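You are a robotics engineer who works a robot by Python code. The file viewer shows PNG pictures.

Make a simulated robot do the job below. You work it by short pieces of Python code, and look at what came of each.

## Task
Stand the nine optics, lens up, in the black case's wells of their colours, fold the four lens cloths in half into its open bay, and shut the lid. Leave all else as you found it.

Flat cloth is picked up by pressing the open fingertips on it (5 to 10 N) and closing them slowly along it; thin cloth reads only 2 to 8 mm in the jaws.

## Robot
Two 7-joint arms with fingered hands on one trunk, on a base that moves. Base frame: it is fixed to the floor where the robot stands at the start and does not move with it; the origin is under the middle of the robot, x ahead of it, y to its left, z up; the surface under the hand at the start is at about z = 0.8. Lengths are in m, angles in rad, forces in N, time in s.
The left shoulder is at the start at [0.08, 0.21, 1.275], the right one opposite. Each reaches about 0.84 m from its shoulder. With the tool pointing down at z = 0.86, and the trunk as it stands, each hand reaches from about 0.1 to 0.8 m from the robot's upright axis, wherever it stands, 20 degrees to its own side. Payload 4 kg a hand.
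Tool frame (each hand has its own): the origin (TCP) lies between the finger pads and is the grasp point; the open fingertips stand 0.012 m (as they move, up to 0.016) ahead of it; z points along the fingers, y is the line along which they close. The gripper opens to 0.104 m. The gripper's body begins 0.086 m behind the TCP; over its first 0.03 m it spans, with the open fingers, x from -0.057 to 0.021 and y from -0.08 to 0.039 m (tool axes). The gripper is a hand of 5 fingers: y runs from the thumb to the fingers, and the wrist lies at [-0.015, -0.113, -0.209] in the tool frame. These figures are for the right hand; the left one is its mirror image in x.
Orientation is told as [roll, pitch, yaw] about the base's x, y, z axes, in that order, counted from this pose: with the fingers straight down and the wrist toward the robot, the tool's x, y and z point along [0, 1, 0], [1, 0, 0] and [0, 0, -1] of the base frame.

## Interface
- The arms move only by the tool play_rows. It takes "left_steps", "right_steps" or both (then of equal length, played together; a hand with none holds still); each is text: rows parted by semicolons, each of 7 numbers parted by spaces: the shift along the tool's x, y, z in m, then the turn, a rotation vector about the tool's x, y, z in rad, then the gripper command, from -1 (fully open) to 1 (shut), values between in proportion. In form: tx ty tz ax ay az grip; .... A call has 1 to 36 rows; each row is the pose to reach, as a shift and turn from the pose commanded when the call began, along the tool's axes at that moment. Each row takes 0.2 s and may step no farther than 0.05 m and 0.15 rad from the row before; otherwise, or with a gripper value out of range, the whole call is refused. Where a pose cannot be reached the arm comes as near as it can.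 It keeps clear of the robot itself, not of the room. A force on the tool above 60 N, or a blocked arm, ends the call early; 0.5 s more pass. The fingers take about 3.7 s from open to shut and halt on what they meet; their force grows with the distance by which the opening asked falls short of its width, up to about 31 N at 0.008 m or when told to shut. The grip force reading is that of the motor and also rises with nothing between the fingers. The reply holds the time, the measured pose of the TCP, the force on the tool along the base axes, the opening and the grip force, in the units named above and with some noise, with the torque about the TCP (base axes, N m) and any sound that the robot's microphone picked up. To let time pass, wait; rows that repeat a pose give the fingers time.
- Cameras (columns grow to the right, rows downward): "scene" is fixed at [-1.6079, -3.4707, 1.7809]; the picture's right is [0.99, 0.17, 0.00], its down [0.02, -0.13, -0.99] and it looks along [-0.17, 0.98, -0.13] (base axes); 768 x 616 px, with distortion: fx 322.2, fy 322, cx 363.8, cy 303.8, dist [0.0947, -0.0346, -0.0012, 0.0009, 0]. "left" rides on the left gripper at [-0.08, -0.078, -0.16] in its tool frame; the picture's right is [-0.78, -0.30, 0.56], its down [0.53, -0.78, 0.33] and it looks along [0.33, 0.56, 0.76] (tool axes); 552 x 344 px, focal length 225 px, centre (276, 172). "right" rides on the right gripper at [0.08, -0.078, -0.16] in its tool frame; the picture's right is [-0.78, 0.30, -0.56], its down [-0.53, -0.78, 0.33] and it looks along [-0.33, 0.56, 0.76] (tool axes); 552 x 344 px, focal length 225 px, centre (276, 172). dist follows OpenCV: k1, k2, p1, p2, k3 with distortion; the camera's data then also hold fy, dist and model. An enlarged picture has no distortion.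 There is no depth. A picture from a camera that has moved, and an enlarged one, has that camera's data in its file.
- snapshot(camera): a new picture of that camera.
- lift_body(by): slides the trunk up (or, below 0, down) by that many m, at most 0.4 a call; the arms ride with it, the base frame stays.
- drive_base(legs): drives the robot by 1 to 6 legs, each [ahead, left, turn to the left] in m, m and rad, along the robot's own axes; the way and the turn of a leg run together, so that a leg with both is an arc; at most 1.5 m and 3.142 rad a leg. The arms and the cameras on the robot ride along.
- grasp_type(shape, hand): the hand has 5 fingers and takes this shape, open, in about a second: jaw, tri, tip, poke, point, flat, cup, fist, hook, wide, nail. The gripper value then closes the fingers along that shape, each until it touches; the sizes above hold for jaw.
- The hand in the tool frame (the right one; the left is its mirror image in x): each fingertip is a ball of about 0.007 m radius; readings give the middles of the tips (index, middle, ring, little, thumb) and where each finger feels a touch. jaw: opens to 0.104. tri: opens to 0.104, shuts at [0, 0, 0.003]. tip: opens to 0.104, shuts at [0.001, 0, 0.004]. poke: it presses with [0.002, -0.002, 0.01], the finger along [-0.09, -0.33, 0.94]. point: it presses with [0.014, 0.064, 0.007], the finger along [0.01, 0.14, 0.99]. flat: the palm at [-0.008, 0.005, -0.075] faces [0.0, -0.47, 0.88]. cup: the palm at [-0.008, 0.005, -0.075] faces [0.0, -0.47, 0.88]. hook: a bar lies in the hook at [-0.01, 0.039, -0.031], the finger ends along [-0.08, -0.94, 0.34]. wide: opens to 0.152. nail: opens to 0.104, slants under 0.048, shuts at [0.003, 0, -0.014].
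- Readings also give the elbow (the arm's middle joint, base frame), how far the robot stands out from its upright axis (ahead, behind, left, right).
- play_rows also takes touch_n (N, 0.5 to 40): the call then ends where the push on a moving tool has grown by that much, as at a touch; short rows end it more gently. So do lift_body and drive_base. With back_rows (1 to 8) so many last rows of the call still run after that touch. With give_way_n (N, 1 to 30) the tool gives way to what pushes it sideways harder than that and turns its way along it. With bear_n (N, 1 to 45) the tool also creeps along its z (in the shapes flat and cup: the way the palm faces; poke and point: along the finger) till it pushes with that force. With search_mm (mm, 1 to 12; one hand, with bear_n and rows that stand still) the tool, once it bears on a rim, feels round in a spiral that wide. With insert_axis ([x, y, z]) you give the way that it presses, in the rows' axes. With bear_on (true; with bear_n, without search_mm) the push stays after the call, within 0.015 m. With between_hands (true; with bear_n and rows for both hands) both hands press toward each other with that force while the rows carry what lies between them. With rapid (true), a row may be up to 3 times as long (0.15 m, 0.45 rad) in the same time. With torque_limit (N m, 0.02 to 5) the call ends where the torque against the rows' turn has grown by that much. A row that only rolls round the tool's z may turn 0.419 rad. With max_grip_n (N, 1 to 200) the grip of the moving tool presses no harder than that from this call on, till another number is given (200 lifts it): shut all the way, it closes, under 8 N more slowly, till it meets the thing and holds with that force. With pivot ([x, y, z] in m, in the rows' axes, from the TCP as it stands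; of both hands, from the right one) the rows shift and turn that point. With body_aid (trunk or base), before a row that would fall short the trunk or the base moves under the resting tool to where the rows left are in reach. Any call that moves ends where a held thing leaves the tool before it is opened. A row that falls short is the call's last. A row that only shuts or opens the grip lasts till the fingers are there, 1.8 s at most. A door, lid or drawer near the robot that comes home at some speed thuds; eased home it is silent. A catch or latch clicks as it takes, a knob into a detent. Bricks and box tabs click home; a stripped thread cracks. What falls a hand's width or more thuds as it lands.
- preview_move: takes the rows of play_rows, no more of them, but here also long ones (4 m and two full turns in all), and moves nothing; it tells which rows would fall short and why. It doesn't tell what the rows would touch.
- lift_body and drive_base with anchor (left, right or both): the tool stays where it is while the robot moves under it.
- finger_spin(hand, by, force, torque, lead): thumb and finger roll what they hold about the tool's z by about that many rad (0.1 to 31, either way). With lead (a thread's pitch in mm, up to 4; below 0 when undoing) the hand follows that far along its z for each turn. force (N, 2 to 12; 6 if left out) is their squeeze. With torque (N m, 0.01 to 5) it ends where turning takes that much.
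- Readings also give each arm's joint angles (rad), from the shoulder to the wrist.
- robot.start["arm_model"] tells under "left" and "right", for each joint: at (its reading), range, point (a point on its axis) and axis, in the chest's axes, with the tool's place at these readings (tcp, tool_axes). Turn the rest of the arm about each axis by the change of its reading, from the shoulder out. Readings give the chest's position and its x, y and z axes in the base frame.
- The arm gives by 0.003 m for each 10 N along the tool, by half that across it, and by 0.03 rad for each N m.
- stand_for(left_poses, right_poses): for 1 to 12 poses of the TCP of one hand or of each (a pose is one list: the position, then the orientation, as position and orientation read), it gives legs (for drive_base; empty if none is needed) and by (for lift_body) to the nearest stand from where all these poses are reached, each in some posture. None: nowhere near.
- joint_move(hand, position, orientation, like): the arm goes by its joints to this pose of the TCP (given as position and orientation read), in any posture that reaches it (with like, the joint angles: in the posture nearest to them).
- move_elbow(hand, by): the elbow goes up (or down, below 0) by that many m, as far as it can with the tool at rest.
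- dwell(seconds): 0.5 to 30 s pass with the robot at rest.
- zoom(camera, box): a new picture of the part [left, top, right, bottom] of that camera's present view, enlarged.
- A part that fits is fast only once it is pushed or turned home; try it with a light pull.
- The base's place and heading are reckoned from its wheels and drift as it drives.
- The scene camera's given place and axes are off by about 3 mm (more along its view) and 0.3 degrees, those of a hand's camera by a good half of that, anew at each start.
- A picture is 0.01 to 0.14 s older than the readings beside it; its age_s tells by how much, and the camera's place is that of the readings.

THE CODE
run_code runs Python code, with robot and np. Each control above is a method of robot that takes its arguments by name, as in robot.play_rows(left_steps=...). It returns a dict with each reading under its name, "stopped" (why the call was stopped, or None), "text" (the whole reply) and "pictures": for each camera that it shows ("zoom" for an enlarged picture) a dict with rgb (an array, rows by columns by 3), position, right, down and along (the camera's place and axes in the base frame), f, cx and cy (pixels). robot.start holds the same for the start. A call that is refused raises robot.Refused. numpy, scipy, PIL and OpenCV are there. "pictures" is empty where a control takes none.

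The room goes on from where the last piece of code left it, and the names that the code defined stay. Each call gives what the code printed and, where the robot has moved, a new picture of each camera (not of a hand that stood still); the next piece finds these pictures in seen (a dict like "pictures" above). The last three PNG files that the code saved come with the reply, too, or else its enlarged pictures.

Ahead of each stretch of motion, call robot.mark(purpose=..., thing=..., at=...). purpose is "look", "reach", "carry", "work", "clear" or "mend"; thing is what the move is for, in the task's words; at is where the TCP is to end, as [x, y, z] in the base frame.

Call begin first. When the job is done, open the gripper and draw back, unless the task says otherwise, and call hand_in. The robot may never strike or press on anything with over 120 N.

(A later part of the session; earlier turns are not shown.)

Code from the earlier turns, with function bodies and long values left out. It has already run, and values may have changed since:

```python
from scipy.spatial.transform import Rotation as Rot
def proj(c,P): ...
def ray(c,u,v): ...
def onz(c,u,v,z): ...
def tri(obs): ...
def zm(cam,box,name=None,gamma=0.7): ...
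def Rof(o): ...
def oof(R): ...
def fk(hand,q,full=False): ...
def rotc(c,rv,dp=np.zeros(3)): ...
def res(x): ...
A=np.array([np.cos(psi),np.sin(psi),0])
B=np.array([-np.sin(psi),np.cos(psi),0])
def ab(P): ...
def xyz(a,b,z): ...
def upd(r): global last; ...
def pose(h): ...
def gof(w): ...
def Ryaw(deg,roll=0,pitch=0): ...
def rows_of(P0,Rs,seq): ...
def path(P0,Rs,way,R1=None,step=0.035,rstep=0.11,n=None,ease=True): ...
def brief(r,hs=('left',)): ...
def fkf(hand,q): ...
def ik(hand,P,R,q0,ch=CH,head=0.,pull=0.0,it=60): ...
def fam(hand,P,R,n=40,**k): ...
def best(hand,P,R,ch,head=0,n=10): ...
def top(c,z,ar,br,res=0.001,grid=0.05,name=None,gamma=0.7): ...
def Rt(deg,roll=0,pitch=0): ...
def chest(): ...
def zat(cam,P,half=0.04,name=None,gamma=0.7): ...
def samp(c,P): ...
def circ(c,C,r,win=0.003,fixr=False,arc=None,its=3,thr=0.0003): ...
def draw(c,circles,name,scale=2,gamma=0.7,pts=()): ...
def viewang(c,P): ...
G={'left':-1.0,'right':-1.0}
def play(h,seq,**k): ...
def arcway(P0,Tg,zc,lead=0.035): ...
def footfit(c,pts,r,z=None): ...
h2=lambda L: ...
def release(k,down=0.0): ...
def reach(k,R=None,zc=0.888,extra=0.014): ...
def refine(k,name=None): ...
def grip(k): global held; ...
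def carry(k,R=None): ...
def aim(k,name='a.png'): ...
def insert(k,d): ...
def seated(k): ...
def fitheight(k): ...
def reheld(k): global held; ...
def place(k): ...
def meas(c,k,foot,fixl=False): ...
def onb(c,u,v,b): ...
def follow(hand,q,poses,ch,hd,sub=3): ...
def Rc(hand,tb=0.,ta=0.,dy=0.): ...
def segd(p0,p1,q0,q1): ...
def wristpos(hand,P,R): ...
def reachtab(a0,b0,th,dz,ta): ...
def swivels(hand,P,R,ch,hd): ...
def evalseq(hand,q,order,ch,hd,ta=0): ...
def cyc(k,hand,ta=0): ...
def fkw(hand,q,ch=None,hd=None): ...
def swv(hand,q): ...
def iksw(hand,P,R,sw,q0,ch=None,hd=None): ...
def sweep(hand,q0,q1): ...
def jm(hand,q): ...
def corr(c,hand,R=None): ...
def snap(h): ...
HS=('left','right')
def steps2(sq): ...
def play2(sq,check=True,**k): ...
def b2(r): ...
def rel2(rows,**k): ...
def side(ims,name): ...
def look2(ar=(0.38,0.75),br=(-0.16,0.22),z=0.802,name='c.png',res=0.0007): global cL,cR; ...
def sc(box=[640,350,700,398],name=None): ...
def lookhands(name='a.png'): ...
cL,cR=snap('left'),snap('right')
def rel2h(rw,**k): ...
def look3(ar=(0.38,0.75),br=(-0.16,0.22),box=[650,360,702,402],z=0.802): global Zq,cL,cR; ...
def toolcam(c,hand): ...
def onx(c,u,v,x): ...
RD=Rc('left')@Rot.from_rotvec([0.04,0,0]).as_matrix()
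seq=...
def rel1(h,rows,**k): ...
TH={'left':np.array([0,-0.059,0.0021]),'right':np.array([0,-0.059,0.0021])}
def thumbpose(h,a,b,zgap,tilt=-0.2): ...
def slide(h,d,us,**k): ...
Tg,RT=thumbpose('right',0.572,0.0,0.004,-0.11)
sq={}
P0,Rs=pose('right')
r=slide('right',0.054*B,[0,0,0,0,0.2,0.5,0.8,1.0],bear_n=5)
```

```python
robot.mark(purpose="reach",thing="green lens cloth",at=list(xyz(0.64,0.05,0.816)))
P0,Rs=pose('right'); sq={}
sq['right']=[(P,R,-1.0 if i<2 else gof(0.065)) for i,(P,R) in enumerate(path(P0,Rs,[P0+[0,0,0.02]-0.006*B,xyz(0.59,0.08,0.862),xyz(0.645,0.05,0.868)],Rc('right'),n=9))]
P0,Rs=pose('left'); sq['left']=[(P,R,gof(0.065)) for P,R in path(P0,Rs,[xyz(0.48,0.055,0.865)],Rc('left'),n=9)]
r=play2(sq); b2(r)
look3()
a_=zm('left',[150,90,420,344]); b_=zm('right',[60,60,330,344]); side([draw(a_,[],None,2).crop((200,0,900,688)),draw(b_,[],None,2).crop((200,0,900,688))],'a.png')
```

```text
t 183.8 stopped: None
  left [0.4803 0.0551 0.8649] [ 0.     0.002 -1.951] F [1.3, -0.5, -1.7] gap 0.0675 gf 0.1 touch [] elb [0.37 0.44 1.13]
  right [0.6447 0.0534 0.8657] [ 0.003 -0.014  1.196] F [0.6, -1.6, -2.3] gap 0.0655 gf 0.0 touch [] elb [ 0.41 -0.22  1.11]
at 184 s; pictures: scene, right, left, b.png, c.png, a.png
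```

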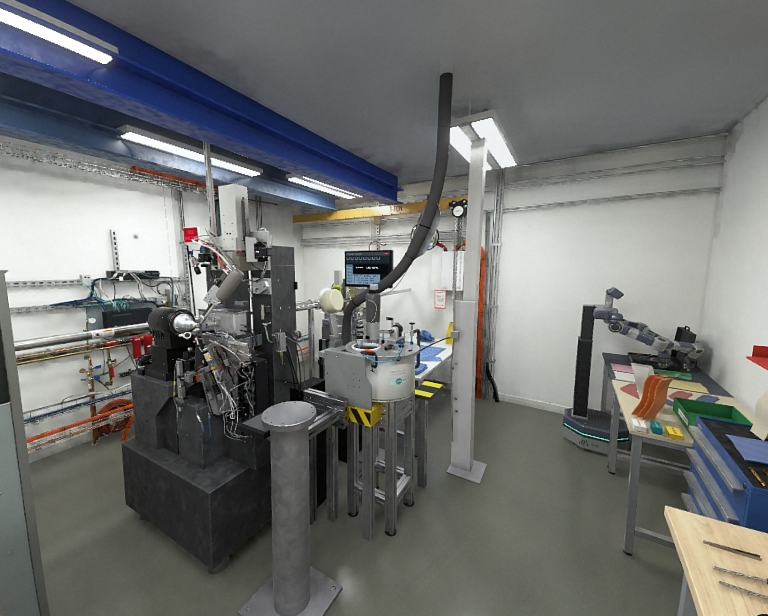

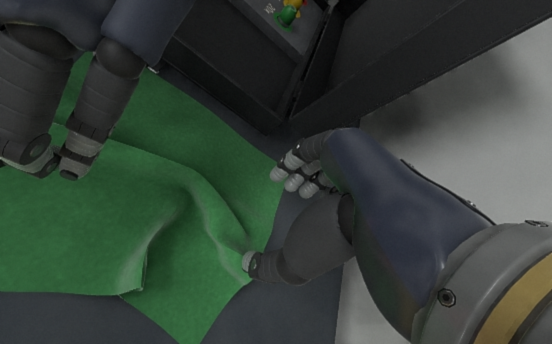

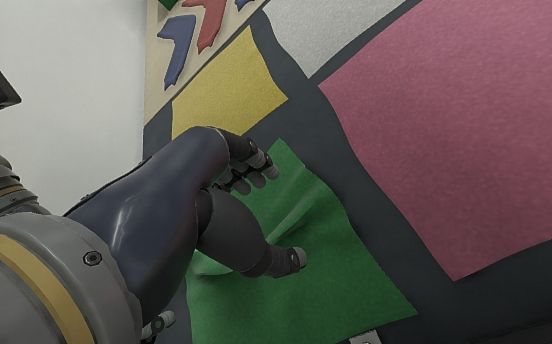

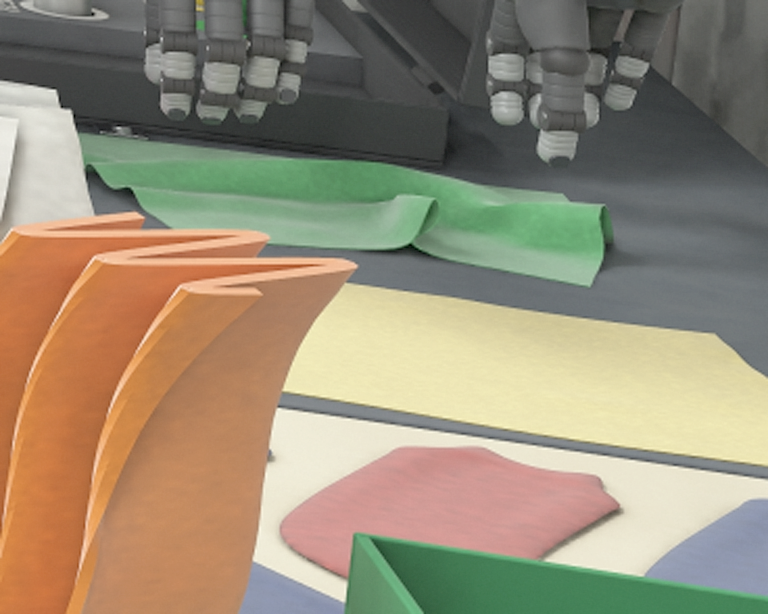

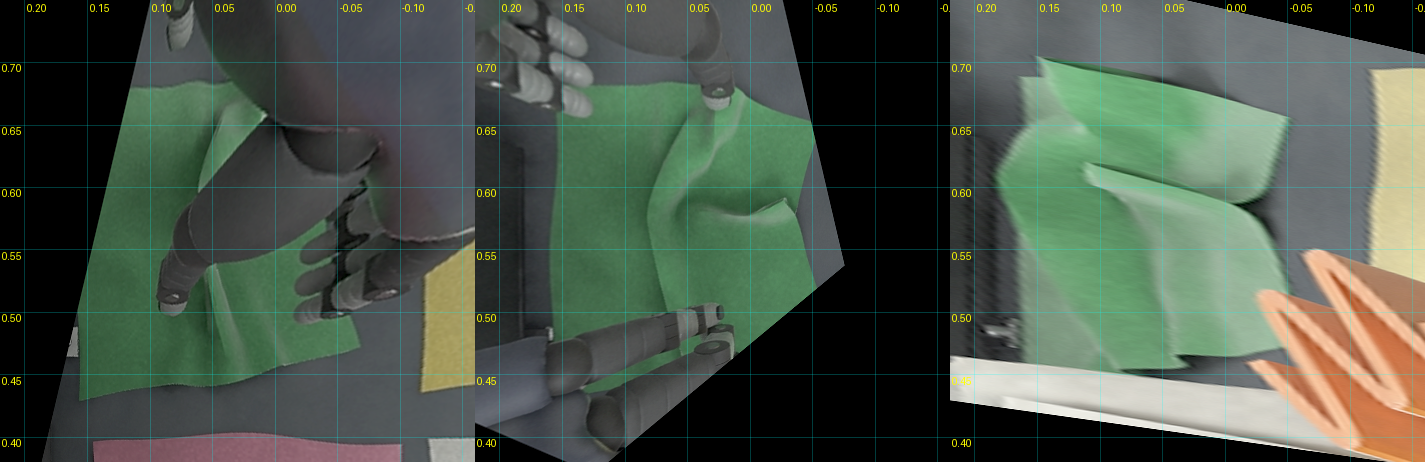

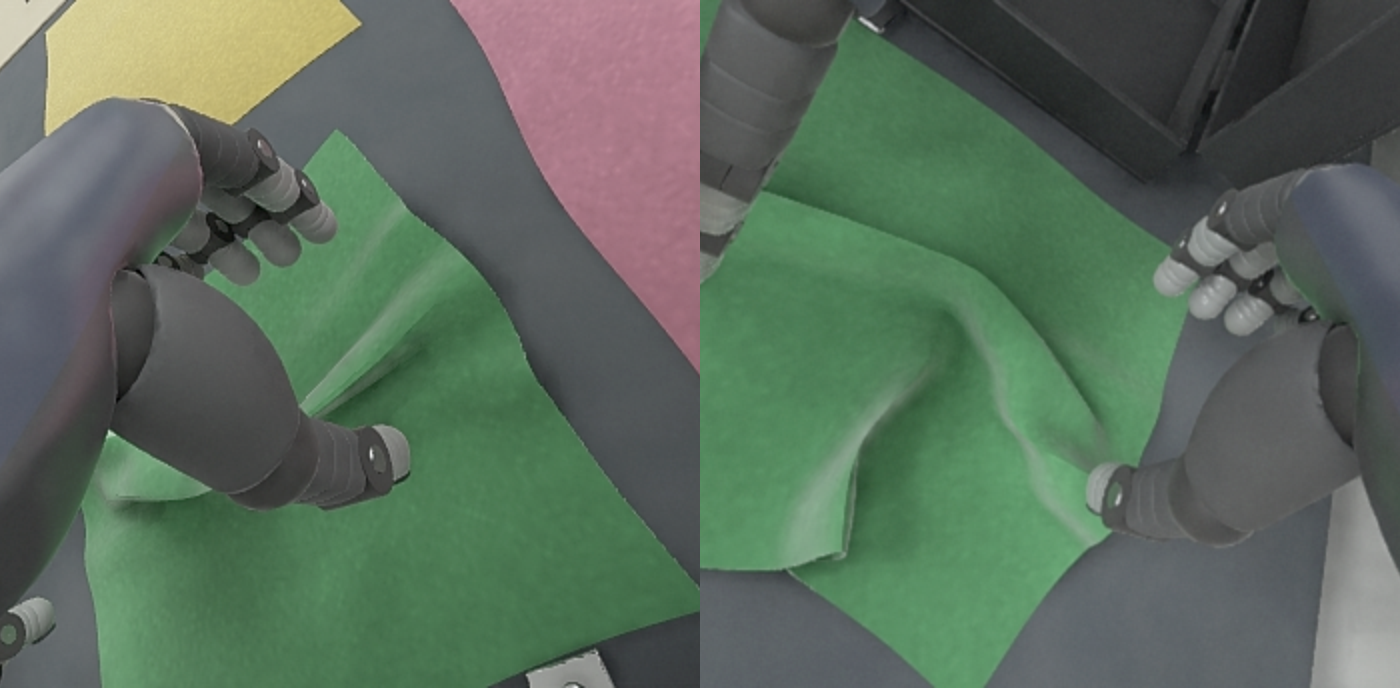

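```python
sq={}
for h,(a,b,dy) in {'left':(0.494,0.058,8),'right':(0.632,0.037,-15)}.items():
    P0,Rs=pose(h); Tg=xyz(a,b,0.8158)
    sq[h]=[(P,R,gof(0.062)) for P,R in path(P0,Rs,[Tg+[0,0,0.028],Tg],Rc(h,dy=dy),n=5)]
r=play2(sq); b2(r); lookhands('b.png')
robot.mark(purpose="work",thing="green lens cloth",at=list(xyz(0.563,0.047,0.816)))
r=rel2([[0,0,0,0,0,0,1.0]]*2); b2(r)
for h in HS: print(r.get(h+'_touch'),r[h+'_fingertips'],r[h+'_ft_force'])
lookhands(); sc([650,360,702,402],'c.png');
```

```text
t 185.2 stopped: None
  left [0.4939 0.058  0.8157] [ 0.    -0.003 -1.806] F [1.3, -1.3, -0.5] gap 0.0644 gf 0.1 touch [] elb [0.37 0.43 1.11]
  right [0.6318 0.0366 0.8153] [0.002 0.    0.932] F [1.6, -2.3, -0.9] gap 0.0636 gf 0.1 touch [] elb [ 0.38 -0.26  1.08]
t 187.7 stopped: None
  left [0.4939 0.0578 0.8169] [ 0.    -0.005 -1.806] F [1.45, -1.32, -1.22] gap 0.0 gf 21.1 touch [] elb [0.37 0.43 1.11]
  right [0.6314 0.0369 0.8156] [0.002 0.    0.934] F [1.92, -2.79, -0.93] gap 0.0 gf 26.4 touch [] elb [ 0.38 -0.26  1.08]
None [[-0.0061, 0.0017, 0.0043], [0.0108, 0.0034, 0.005], [0.0279, 0.001, 0.0005], [0.0431, 0.003, -0.0119], [-0.0006, -0.0124, 0.0046]] [1.3, -3.0, 0.0]
None [[0.006, 0.0047, 0.0045], [-0.0119, 0.0016, 0.0044], [-0.027, 0.0008, 0.0007], [-0.0431, 0.0043, -0.0117], [0.0005, -0.0088, 0.0046]] [1.6, -2.3, -1.2]
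at 188 s; pictures: scene, right, left, b.png, a.png, c.png
```

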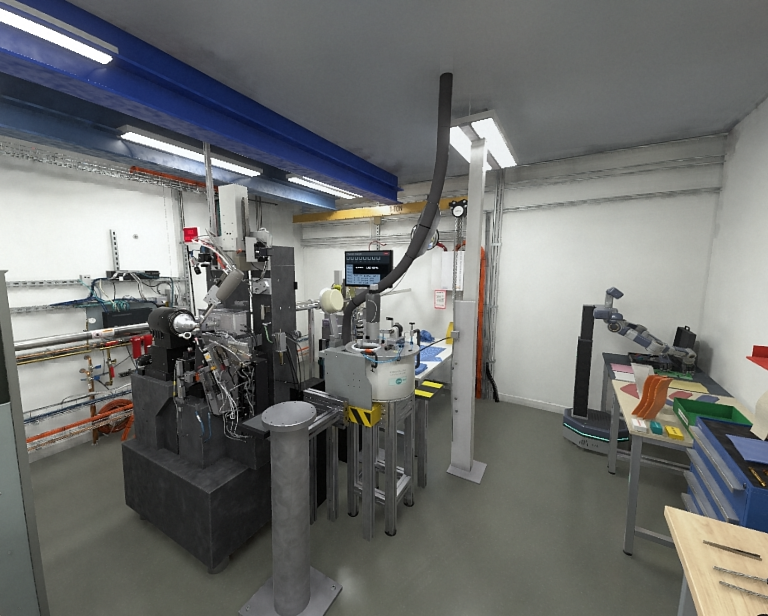

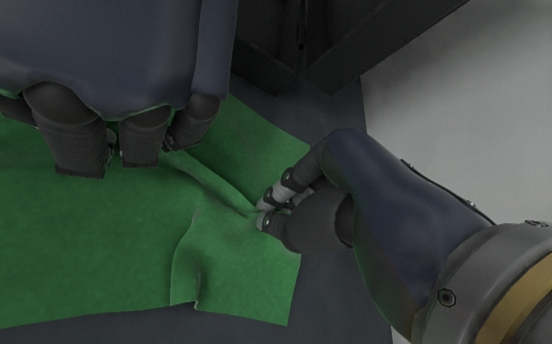

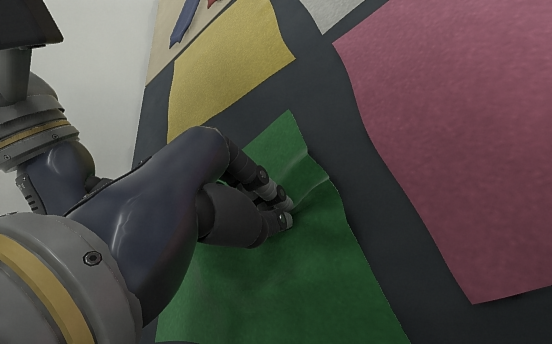

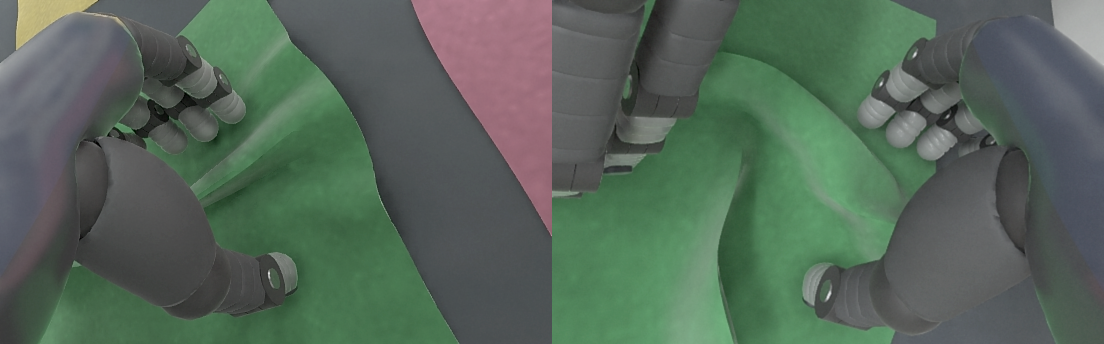

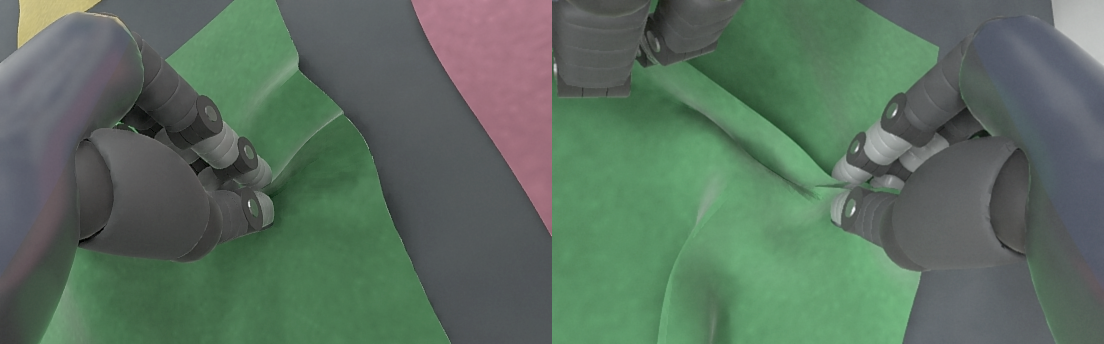

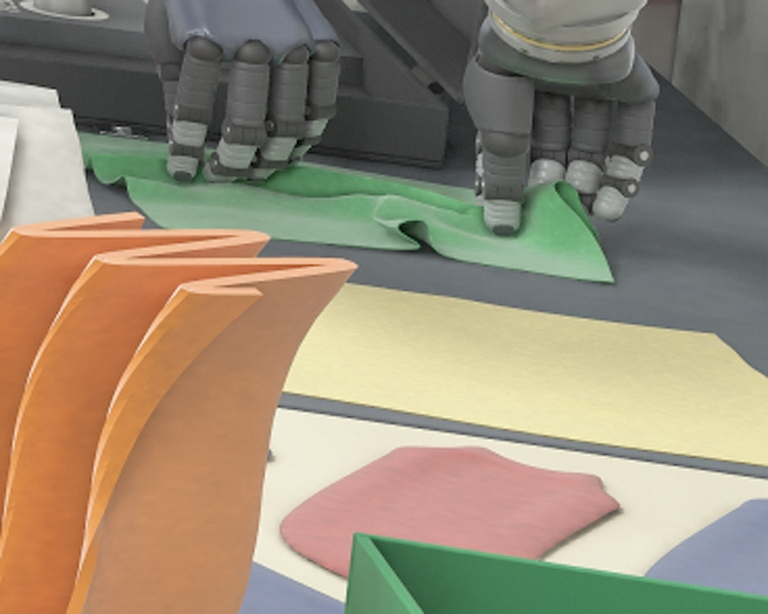

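```python
robot.mark(purpose="carry",thing="green lens cloth",at=list(xyz(0.482,0.31,0.82)))
sq={}
for h,(a,b) in {'left':(0.487,0.05),'right':(0.63,0.045)}.items():
    P0,Rs=pose(h); Tg=xyz(a,b,0.865)
    sq[h]=[(P,R,1.0) for P,R in path(P0,Rs,[Tg],Rc(h),n=5)]
r=play2(sq); b2(r)
lookhands(); sc([645,355,702,400],'c.png');
```

```text
t 189.9 stopped: None
  left [0.4876 0.0504 0.8643] [-0.002  0.007 -1.948] F [2.4, -0.8, -1.6] gap 0.0 gf 31.3 touch [] elb [0.38 0.43 1.14]
  right [0.6299 0.0452 0.865 ] [-0.003  0.007  1.187] F [0.4, 0.1, -2.9] gap 0.0 gf 31.0 touch [] elb [ 0.4  -0.24  1.11]
at 190 s; pictures: scene, right, left, a.png, c.png
```

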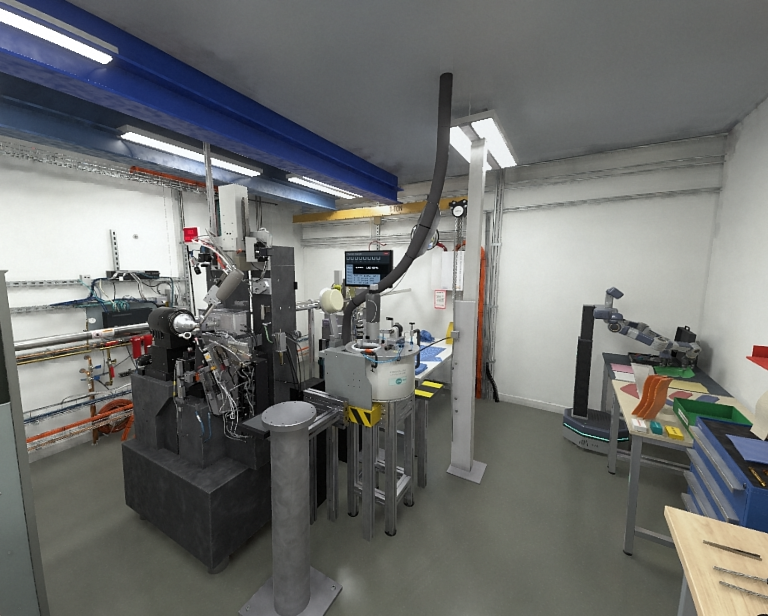

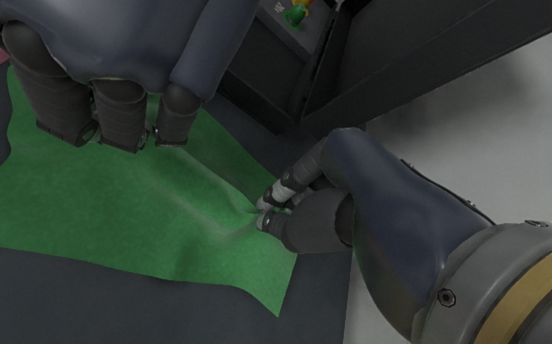

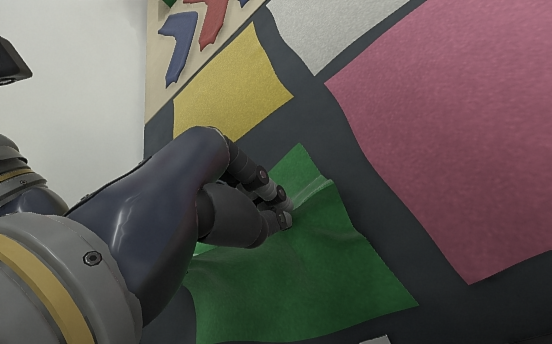

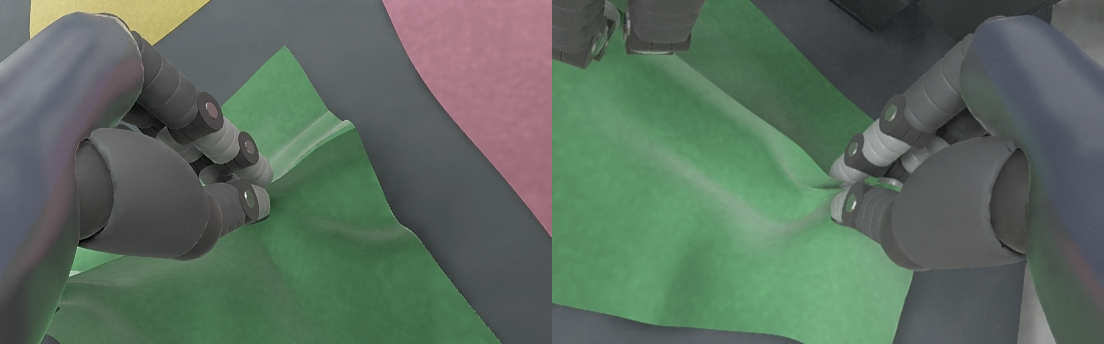

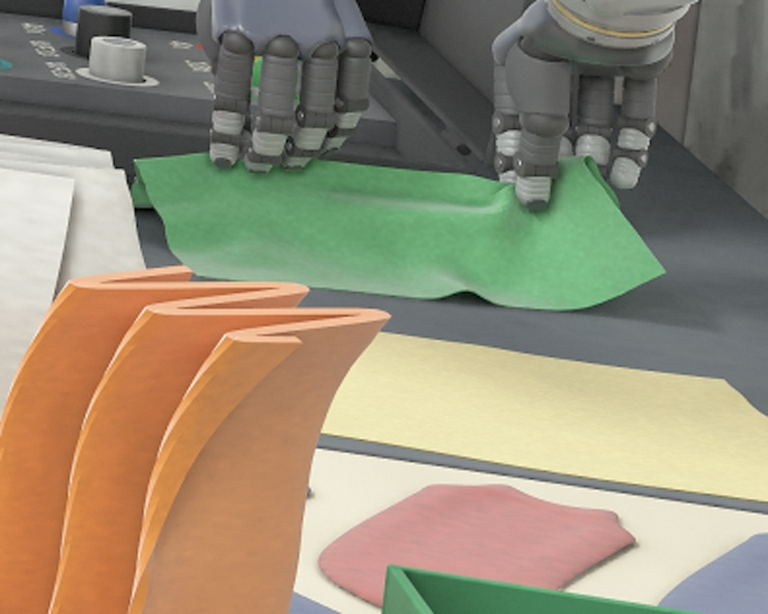

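```python
sq={}
for h,(a,b) in {'left':(0.411,0.10),'right':(0.555,0.10)}.items():
    P0,Rs=pose(h); Tg=xyz(a,b,0.968); p=ab(P0)
    sq[h]=[(P,R,1.0) for P,R in path(P0,Rs,[xyz(p[0]-0.02,0.052,0.93),Tg],Rc(h),n=9)]
r=play2(sq); b2(r)
side([draw(zm('left',[150,90,420,344]),[],None,2).crop((200,0,900,688)),draw(zm('right',[100,90,370,344]),[],None,2).crop((200,0,900,688))],'a.png')
Zq=sc([635,335,695,390],'c.png')
```

```text
t 192.7 stopped: None
  left [0.4119 0.1007 0.9683] [ 0.005 -0.007 -1.946] F [6.6, -3.7, -0.9] gap 0.0 gf 30.8 touch [] elb [0.33 0.5  1.2 ]
  right [0.553  0.1004 0.9682] [ 0.    -0.004  1.196] F [-3.3, 0.6, -2.3] gap 0.0 gf 31.1 touch [] elb [ 0.4  -0.27  1.16]
at 193 s; pictures: scene, right, left, a.png, c.png
```

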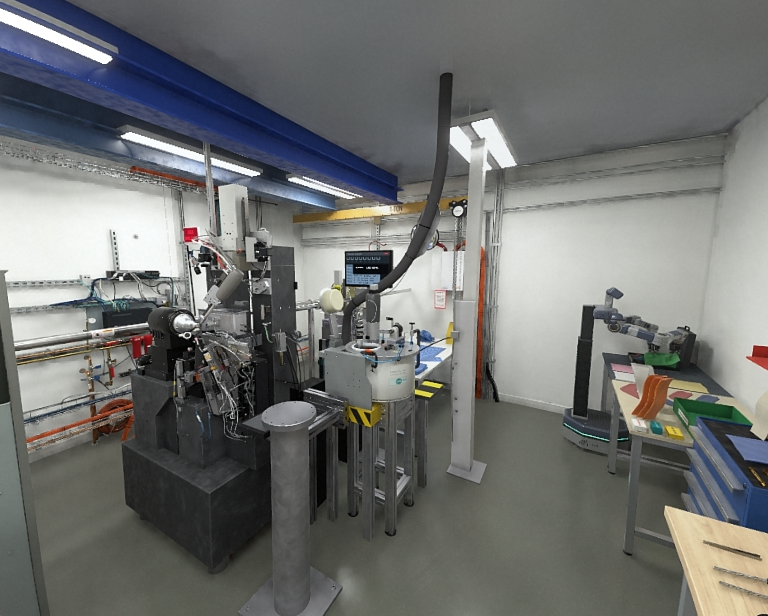

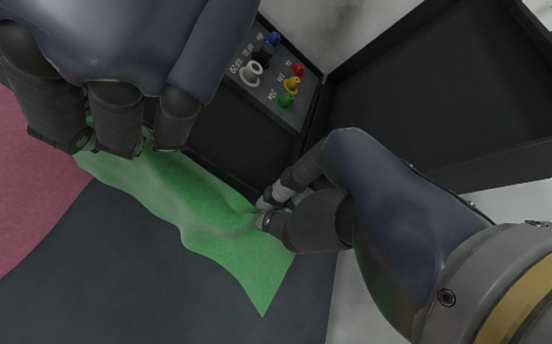

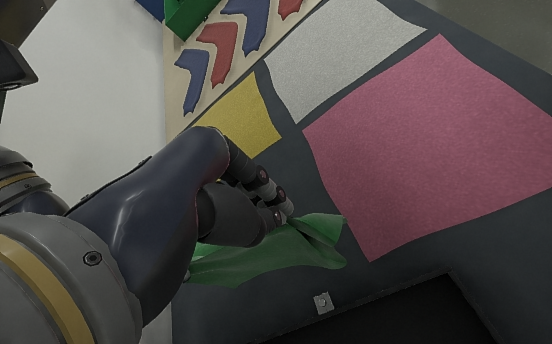

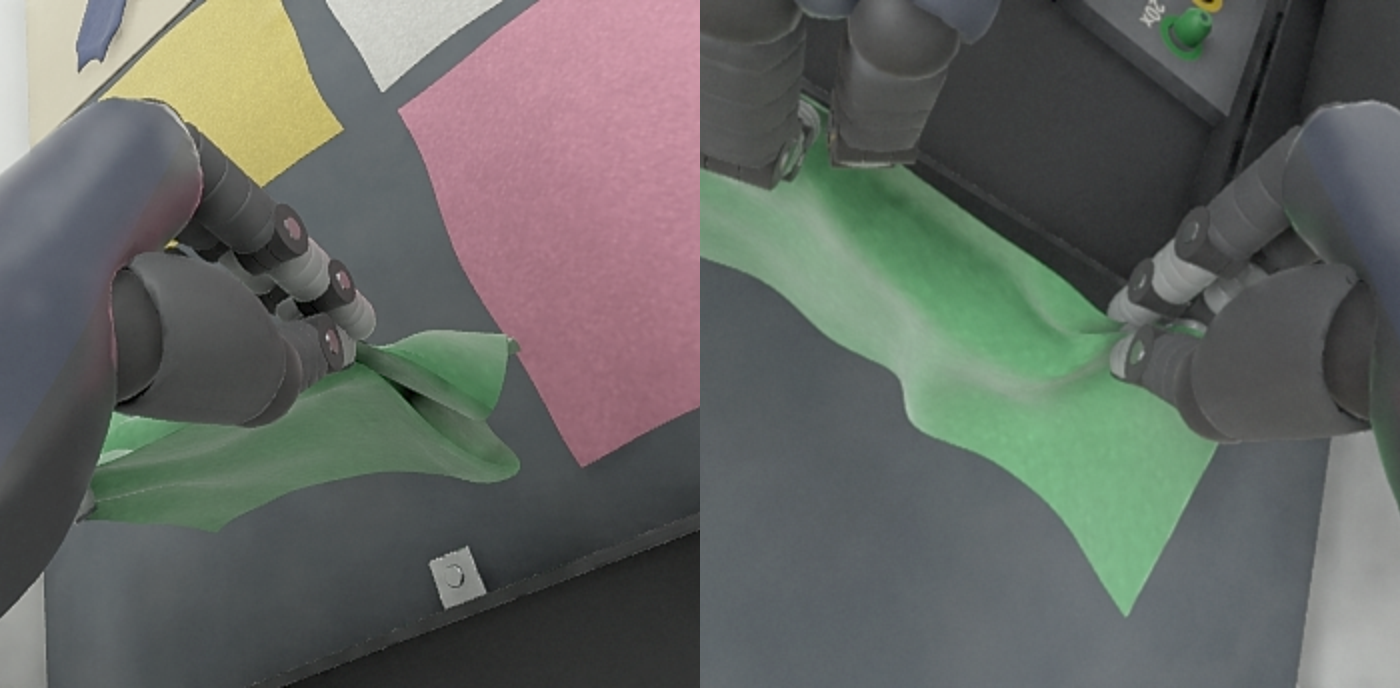

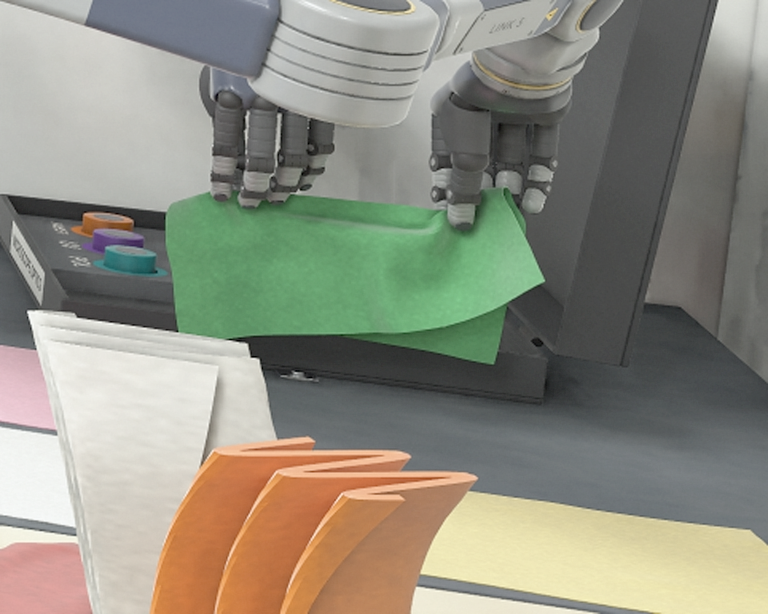

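```python
for uv in[(180,335),(300,335),(495,362),(168,210)]: print(onb(Zq,*uv,0.10))
def lay(an,af,zend,bend=0.323,zs=0.0,ta=4):
    sq={}
    for h,a in(('left',an),('right',af)):
        P0,Rs=pose(h)
        way=[xyz(a,0.20,0.95+zs),xyz(a,0.26,0.915+zs),xyz(a,bend-0.023,0.875+zs),xyz(a,bend,zend)]
        sq[h]=[(P,R,1.0) for P,R in path(P0,Rs,way,Rc(h,ta=ta if h=='right' else 0),n=15)]
    return sq
sq=lay(0.411,0.551,0.827)
r=play2(sq); b2(r)
def lookbay():
    global cL,cR,Zq
    side([draw(zm('left',[150,60,450,344]),[],None,2).crop((200,0,900,688)),draw(zm('right',[50,60,350,344]),[],None,2).crop((200,0,900,688))],'a.png')
    Zq=sc([622,340,687,392],'b.png'); cL,cR=snap('left'),snap('right')
    side([top(c,0.812,(0.29,0.68),(0.14,0.44),res=0.0007,gamma=0.6) for c in(cL,cR)],'c.png')
lookbay()
```

```text
[0.3939 0.1    0.8427]
[0.4689 0.1    0.8551]
[0.5886 0.1    0.8527]
[0.3779 0.1    0.9461]
t 196.5 stopped: None
  left [0.4108 0.3236 0.8283] [ 0.     0.002 -1.946] F [4.6, -2.8, 3.1] gap 0.0 gf 30.8 touch [] elb [0.16 0.56 1.12]
  right [0.5509 0.324  0.8273] [-0.061  0.002  1.196] F [-2.7, 0.0, -1.0] gap 0.0 gf 30.8 touch [] elb [ 0.39 -0.04  1.11]
at 198 s; pictures: scene, right, left, a.png, b.png, c.png
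```

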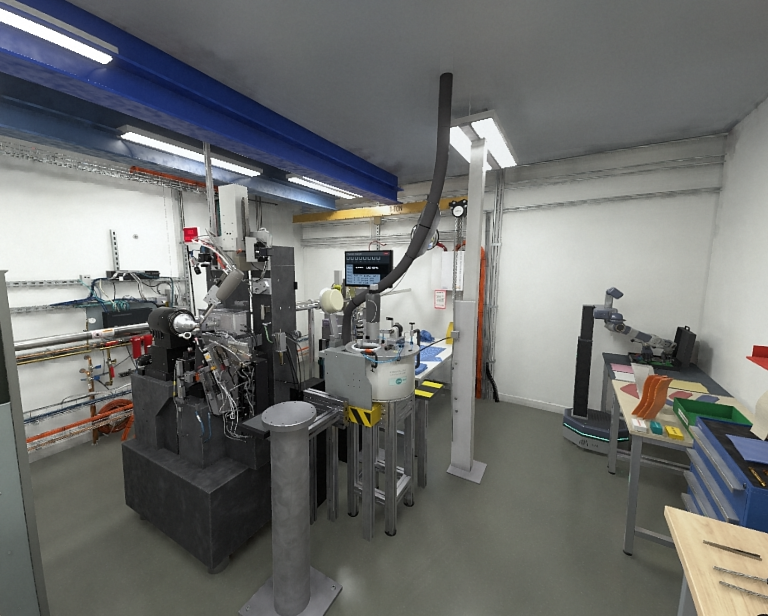

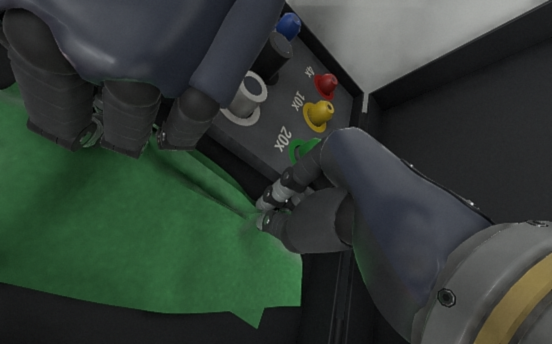

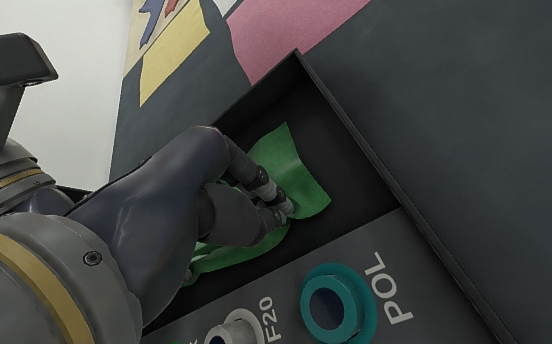

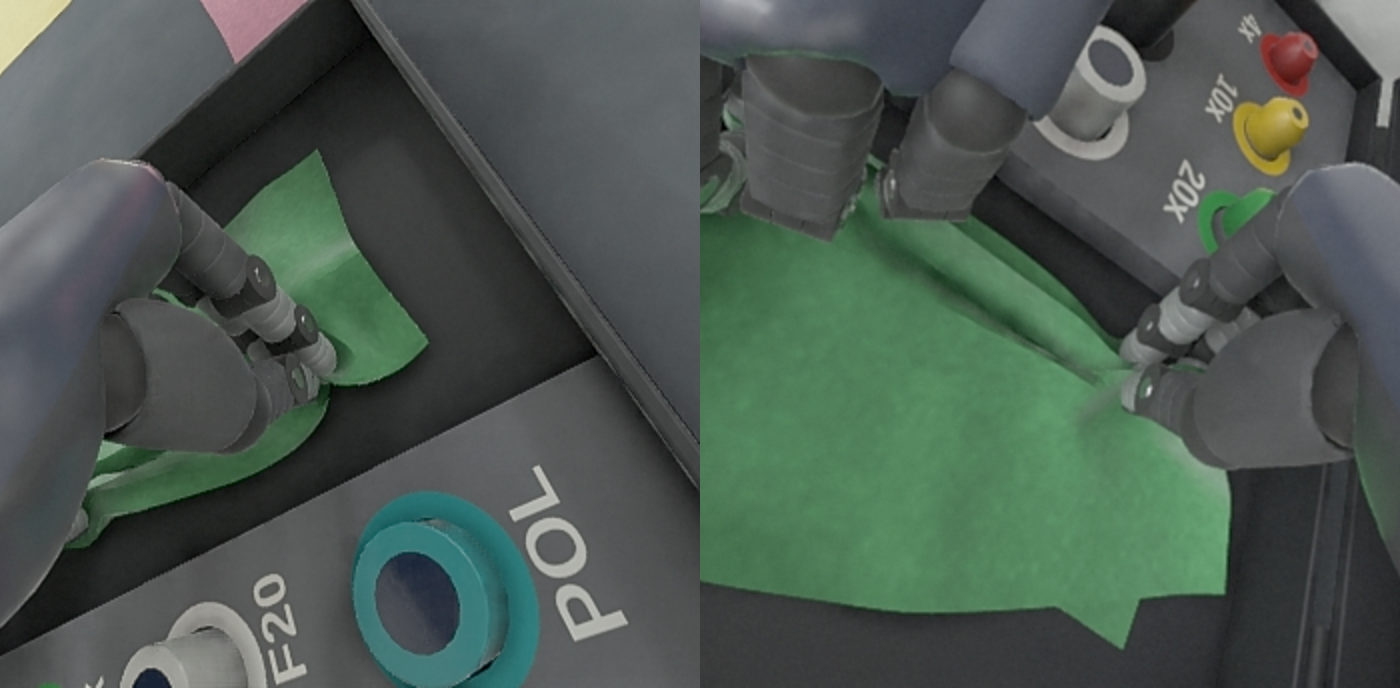

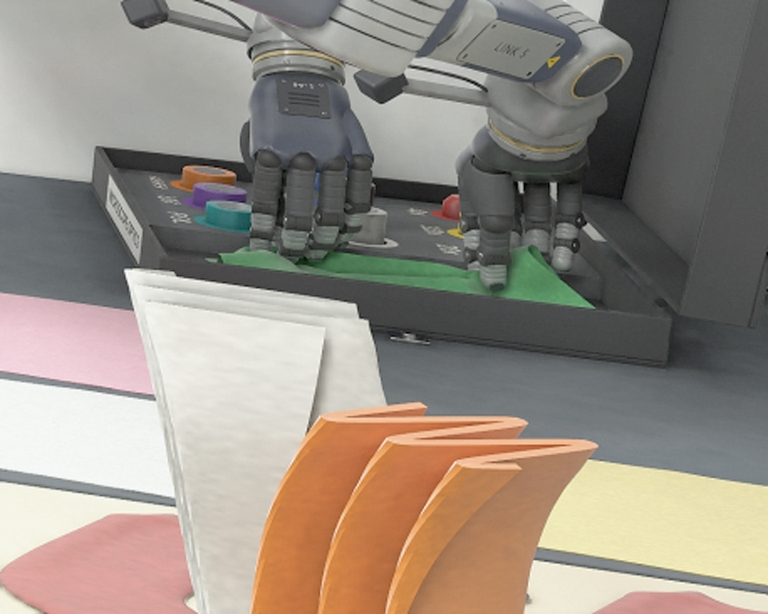

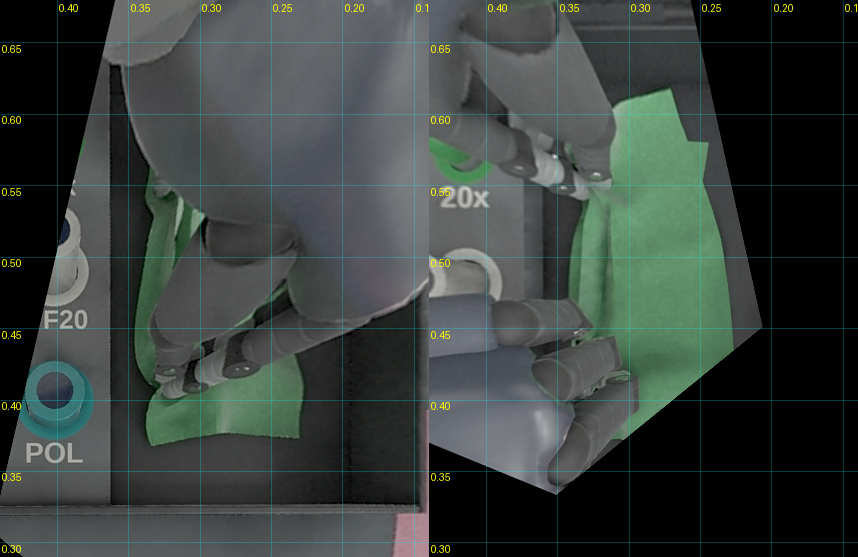

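```python
robot.mark(purpose="clear",thing="green lens cloth",at=list(xyz(0.48,0.30,0.90)))
def letgo(w=0.03,up=0.075,db=-0.0):
    sq={}
    for h in HS:
        P0,Rs=pose(h)
        sq[h]=[(P0+[0,0,0.002],Rs,gof(w)),(P0+[0,0,0.002],Rs,gof(w)),(P0+[0,0,0.004],Rs,gof(w)),(P0+[0,0,0.008],Rs,gof(w)),(P0+[0,0,0.014],Rs,gof(w))]+[(P0+[0,0,z]+db*B*z/up,Rs,gof(w+0.02)) for z in np.linspace(0.024,up,4)]
    return play2(sq)
r=letgo(); b2(r); lookbay()
```

```text
t 200.9 stopped: None
  left [0.4098 0.3227 0.9014] [-0.003  0.003 -1.946] F [1.2, -0.5, -1.0] gap 0.0495 gf 0.0 touch [] elb [0.16 0.57 1.16]
  right [0.5513 0.322  0.9011] [-0.068 -0.002  1.195] F [1.3, -1.7, -3.7] gap 0.0491 gf 0.2 touch [] elb [ 0.41 -0.06  1.14]
at 201 s; pictures: scene, right, left, a.png, b.png, c.png
```

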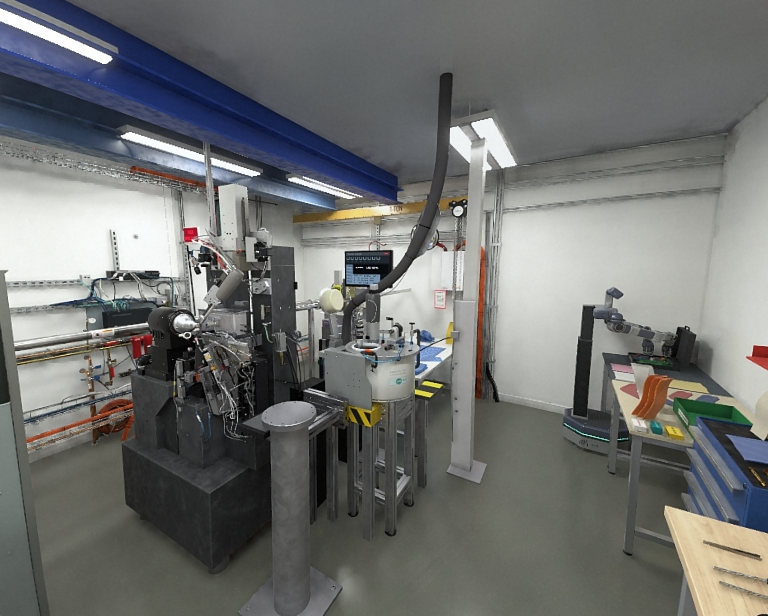

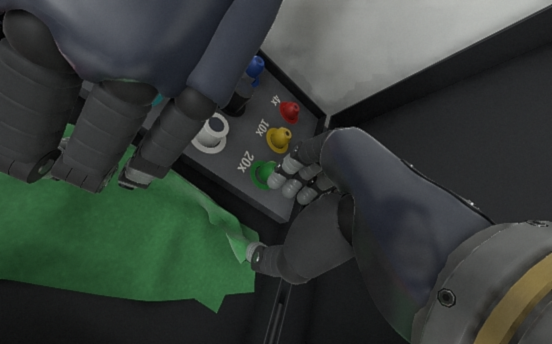

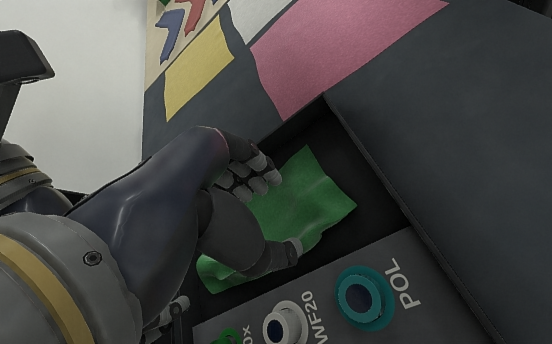

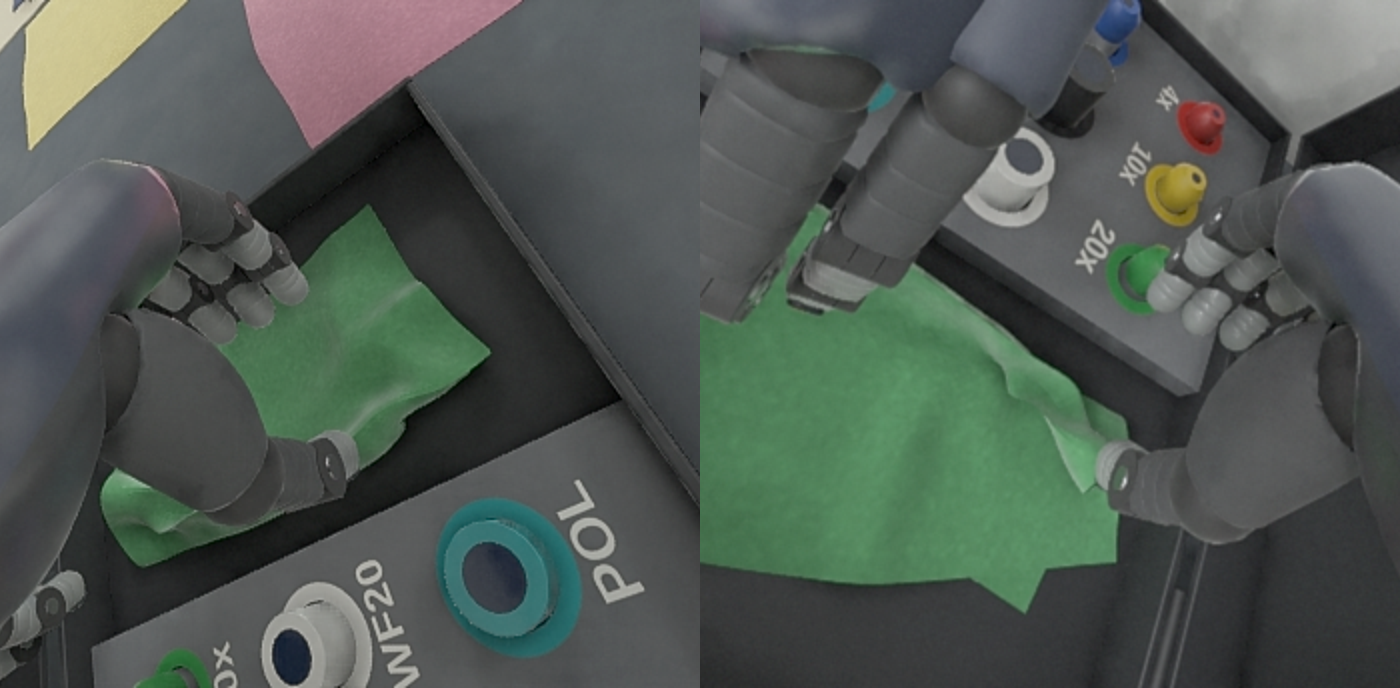

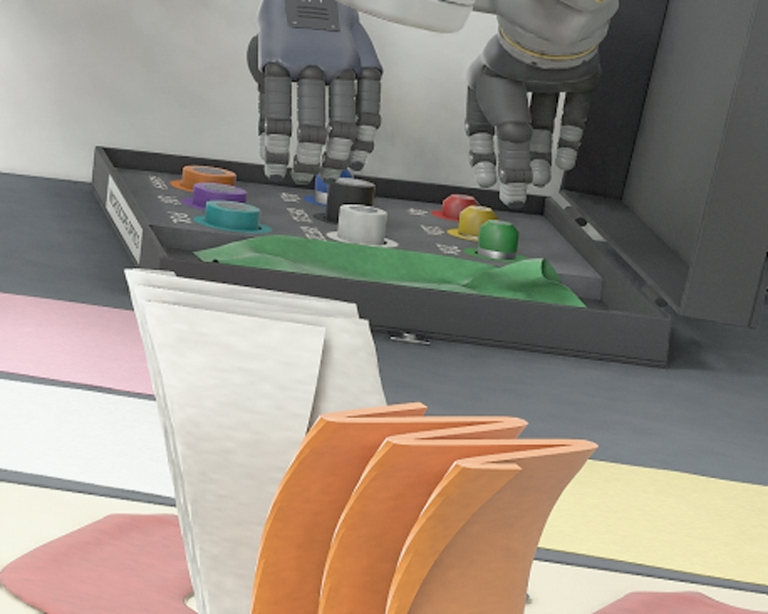

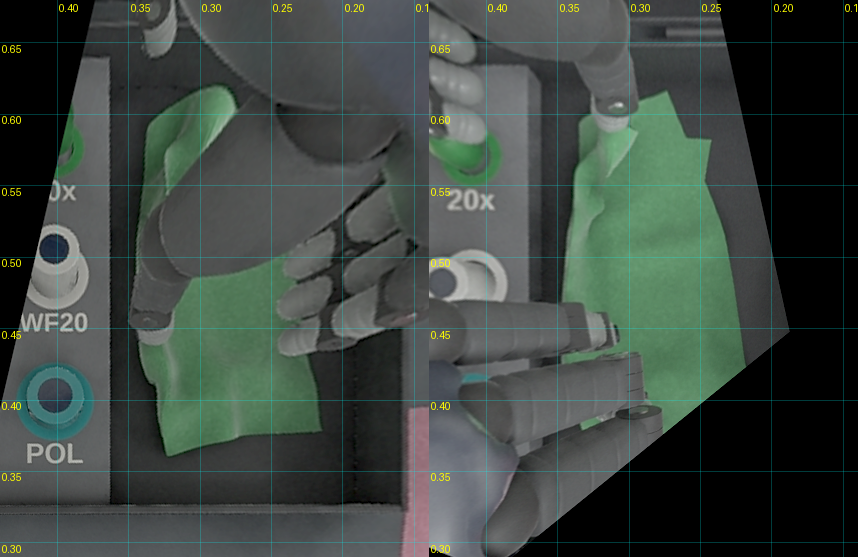

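```python
Tg,RT=thumbpose('right',0.574,0.275,0.008+0.005,-0.37)
robot.mark(purpose="mend",thing="green lens cloth",at=list(Tg-0.045*B))
P0,Rs=pose('right')
seq=[(P,R,-1.0) for P,R in path(P0,Rs,[Tg+[0,0,0.04]-0.003*B,Tg],RT,n=11)]
pv=robot.preview_move(right_steps=rows_of(P0,Rs,seq)); print(pv['text'])
print(ab(np.array(pv['right fingertips at the last pose, as now bent (base frame)'])))
for t in[[0.006,0.059,0.003],[-0.011,0.059,0.004],[-0.028,0.06,0],[-0.043,0.057,-0.019],[0,-0.06,0.002],[-0.058,0.06,-0.03]]: print(ab(Tg+RT@t))
```

```text
every row is in reach
right fingertips at the last pose, as now bent (base frame): [[0.661, 0.125, 0.853], [0.677, 0.119, 0.853], [0.691, 0.113, 0.857], [0.705, 0.105, 0.869], [0.644, 0.066, 0.831]]
[[0.5686 0.3596 0.853 ]
 [0.5857 0.3599 0.853 ]
 [0.6009 0.3594 0.857 ]
 [0.6168 0.3572 0.869 ]
 [0.5745 0.2984 0.831 ]]
[0.568  0.3853 0.8638]
[0.585  0.3857 0.8629]
[0.602  0.3852 0.867 ]
[0.617  0.3755 0.8836]
[0.574  0.274  0.8217]
[0.632  0.3743 0.895 ]
at 201 s; pictures: scene
```

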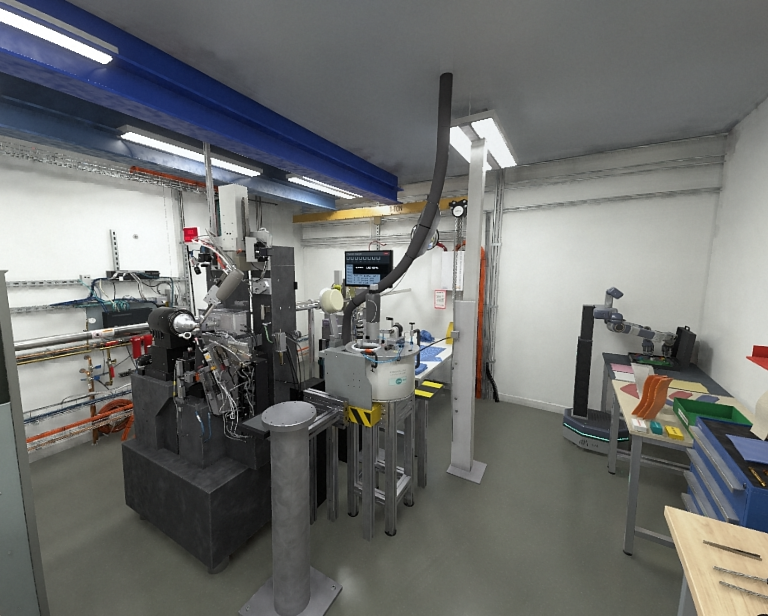

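```python
r=play('right',seq); b2(r)
r=slide('right',-0.047*B,[0,0,0,0,0,0.2,0.5,0.8,1.0],bear_n=4); b2(r); print(r['right_fingertips'],r.get('right_touch'))
lookbay()
```

```text
t 203.5 stopped: None
  left [0.4092 0.3228 0.9017] [-0.003  0.003 -1.946] F [0.0, -1.4, -0.6] gap 0.0495 gf 0.1 touch [] elb [0.16 0.57 1.16]
  right [0.574  0.3287 0.845 ] [-0.003 -0.366  1.196] F [1.4, -1.9, -2.7] gap 0.0983 gf 0.2 touch [] elb [ 0.38 -0.06  1.07]
t 205.8 stopped: None
  left [0.4083 0.3228 0.9018] [-0.002  0.003 -1.946] F [0.9, -0.8, -1.0] gap 0.0495 gf 0.0 touch [] elb [0.16 0.57 1.16]
  right [0.575  0.2915 0.8358] [-0.007 -0.356  1.195] F [1.5, 2.5, 13.7] gap 0.0979 gf 0.1 touch [] elb [ 0.38 -0.1   1.05]
[[0.0059, 0.0559, 0.004], [-0.0109, 0.0588, 0.0039], [-0.027, 0.0602, 0.0009], [-0.043, 0.057, -0.019], [-0.0005, -0.0561, 0.0019]] None
at 206 s; pictures: scene, right, a.png, b.png, c.png
```

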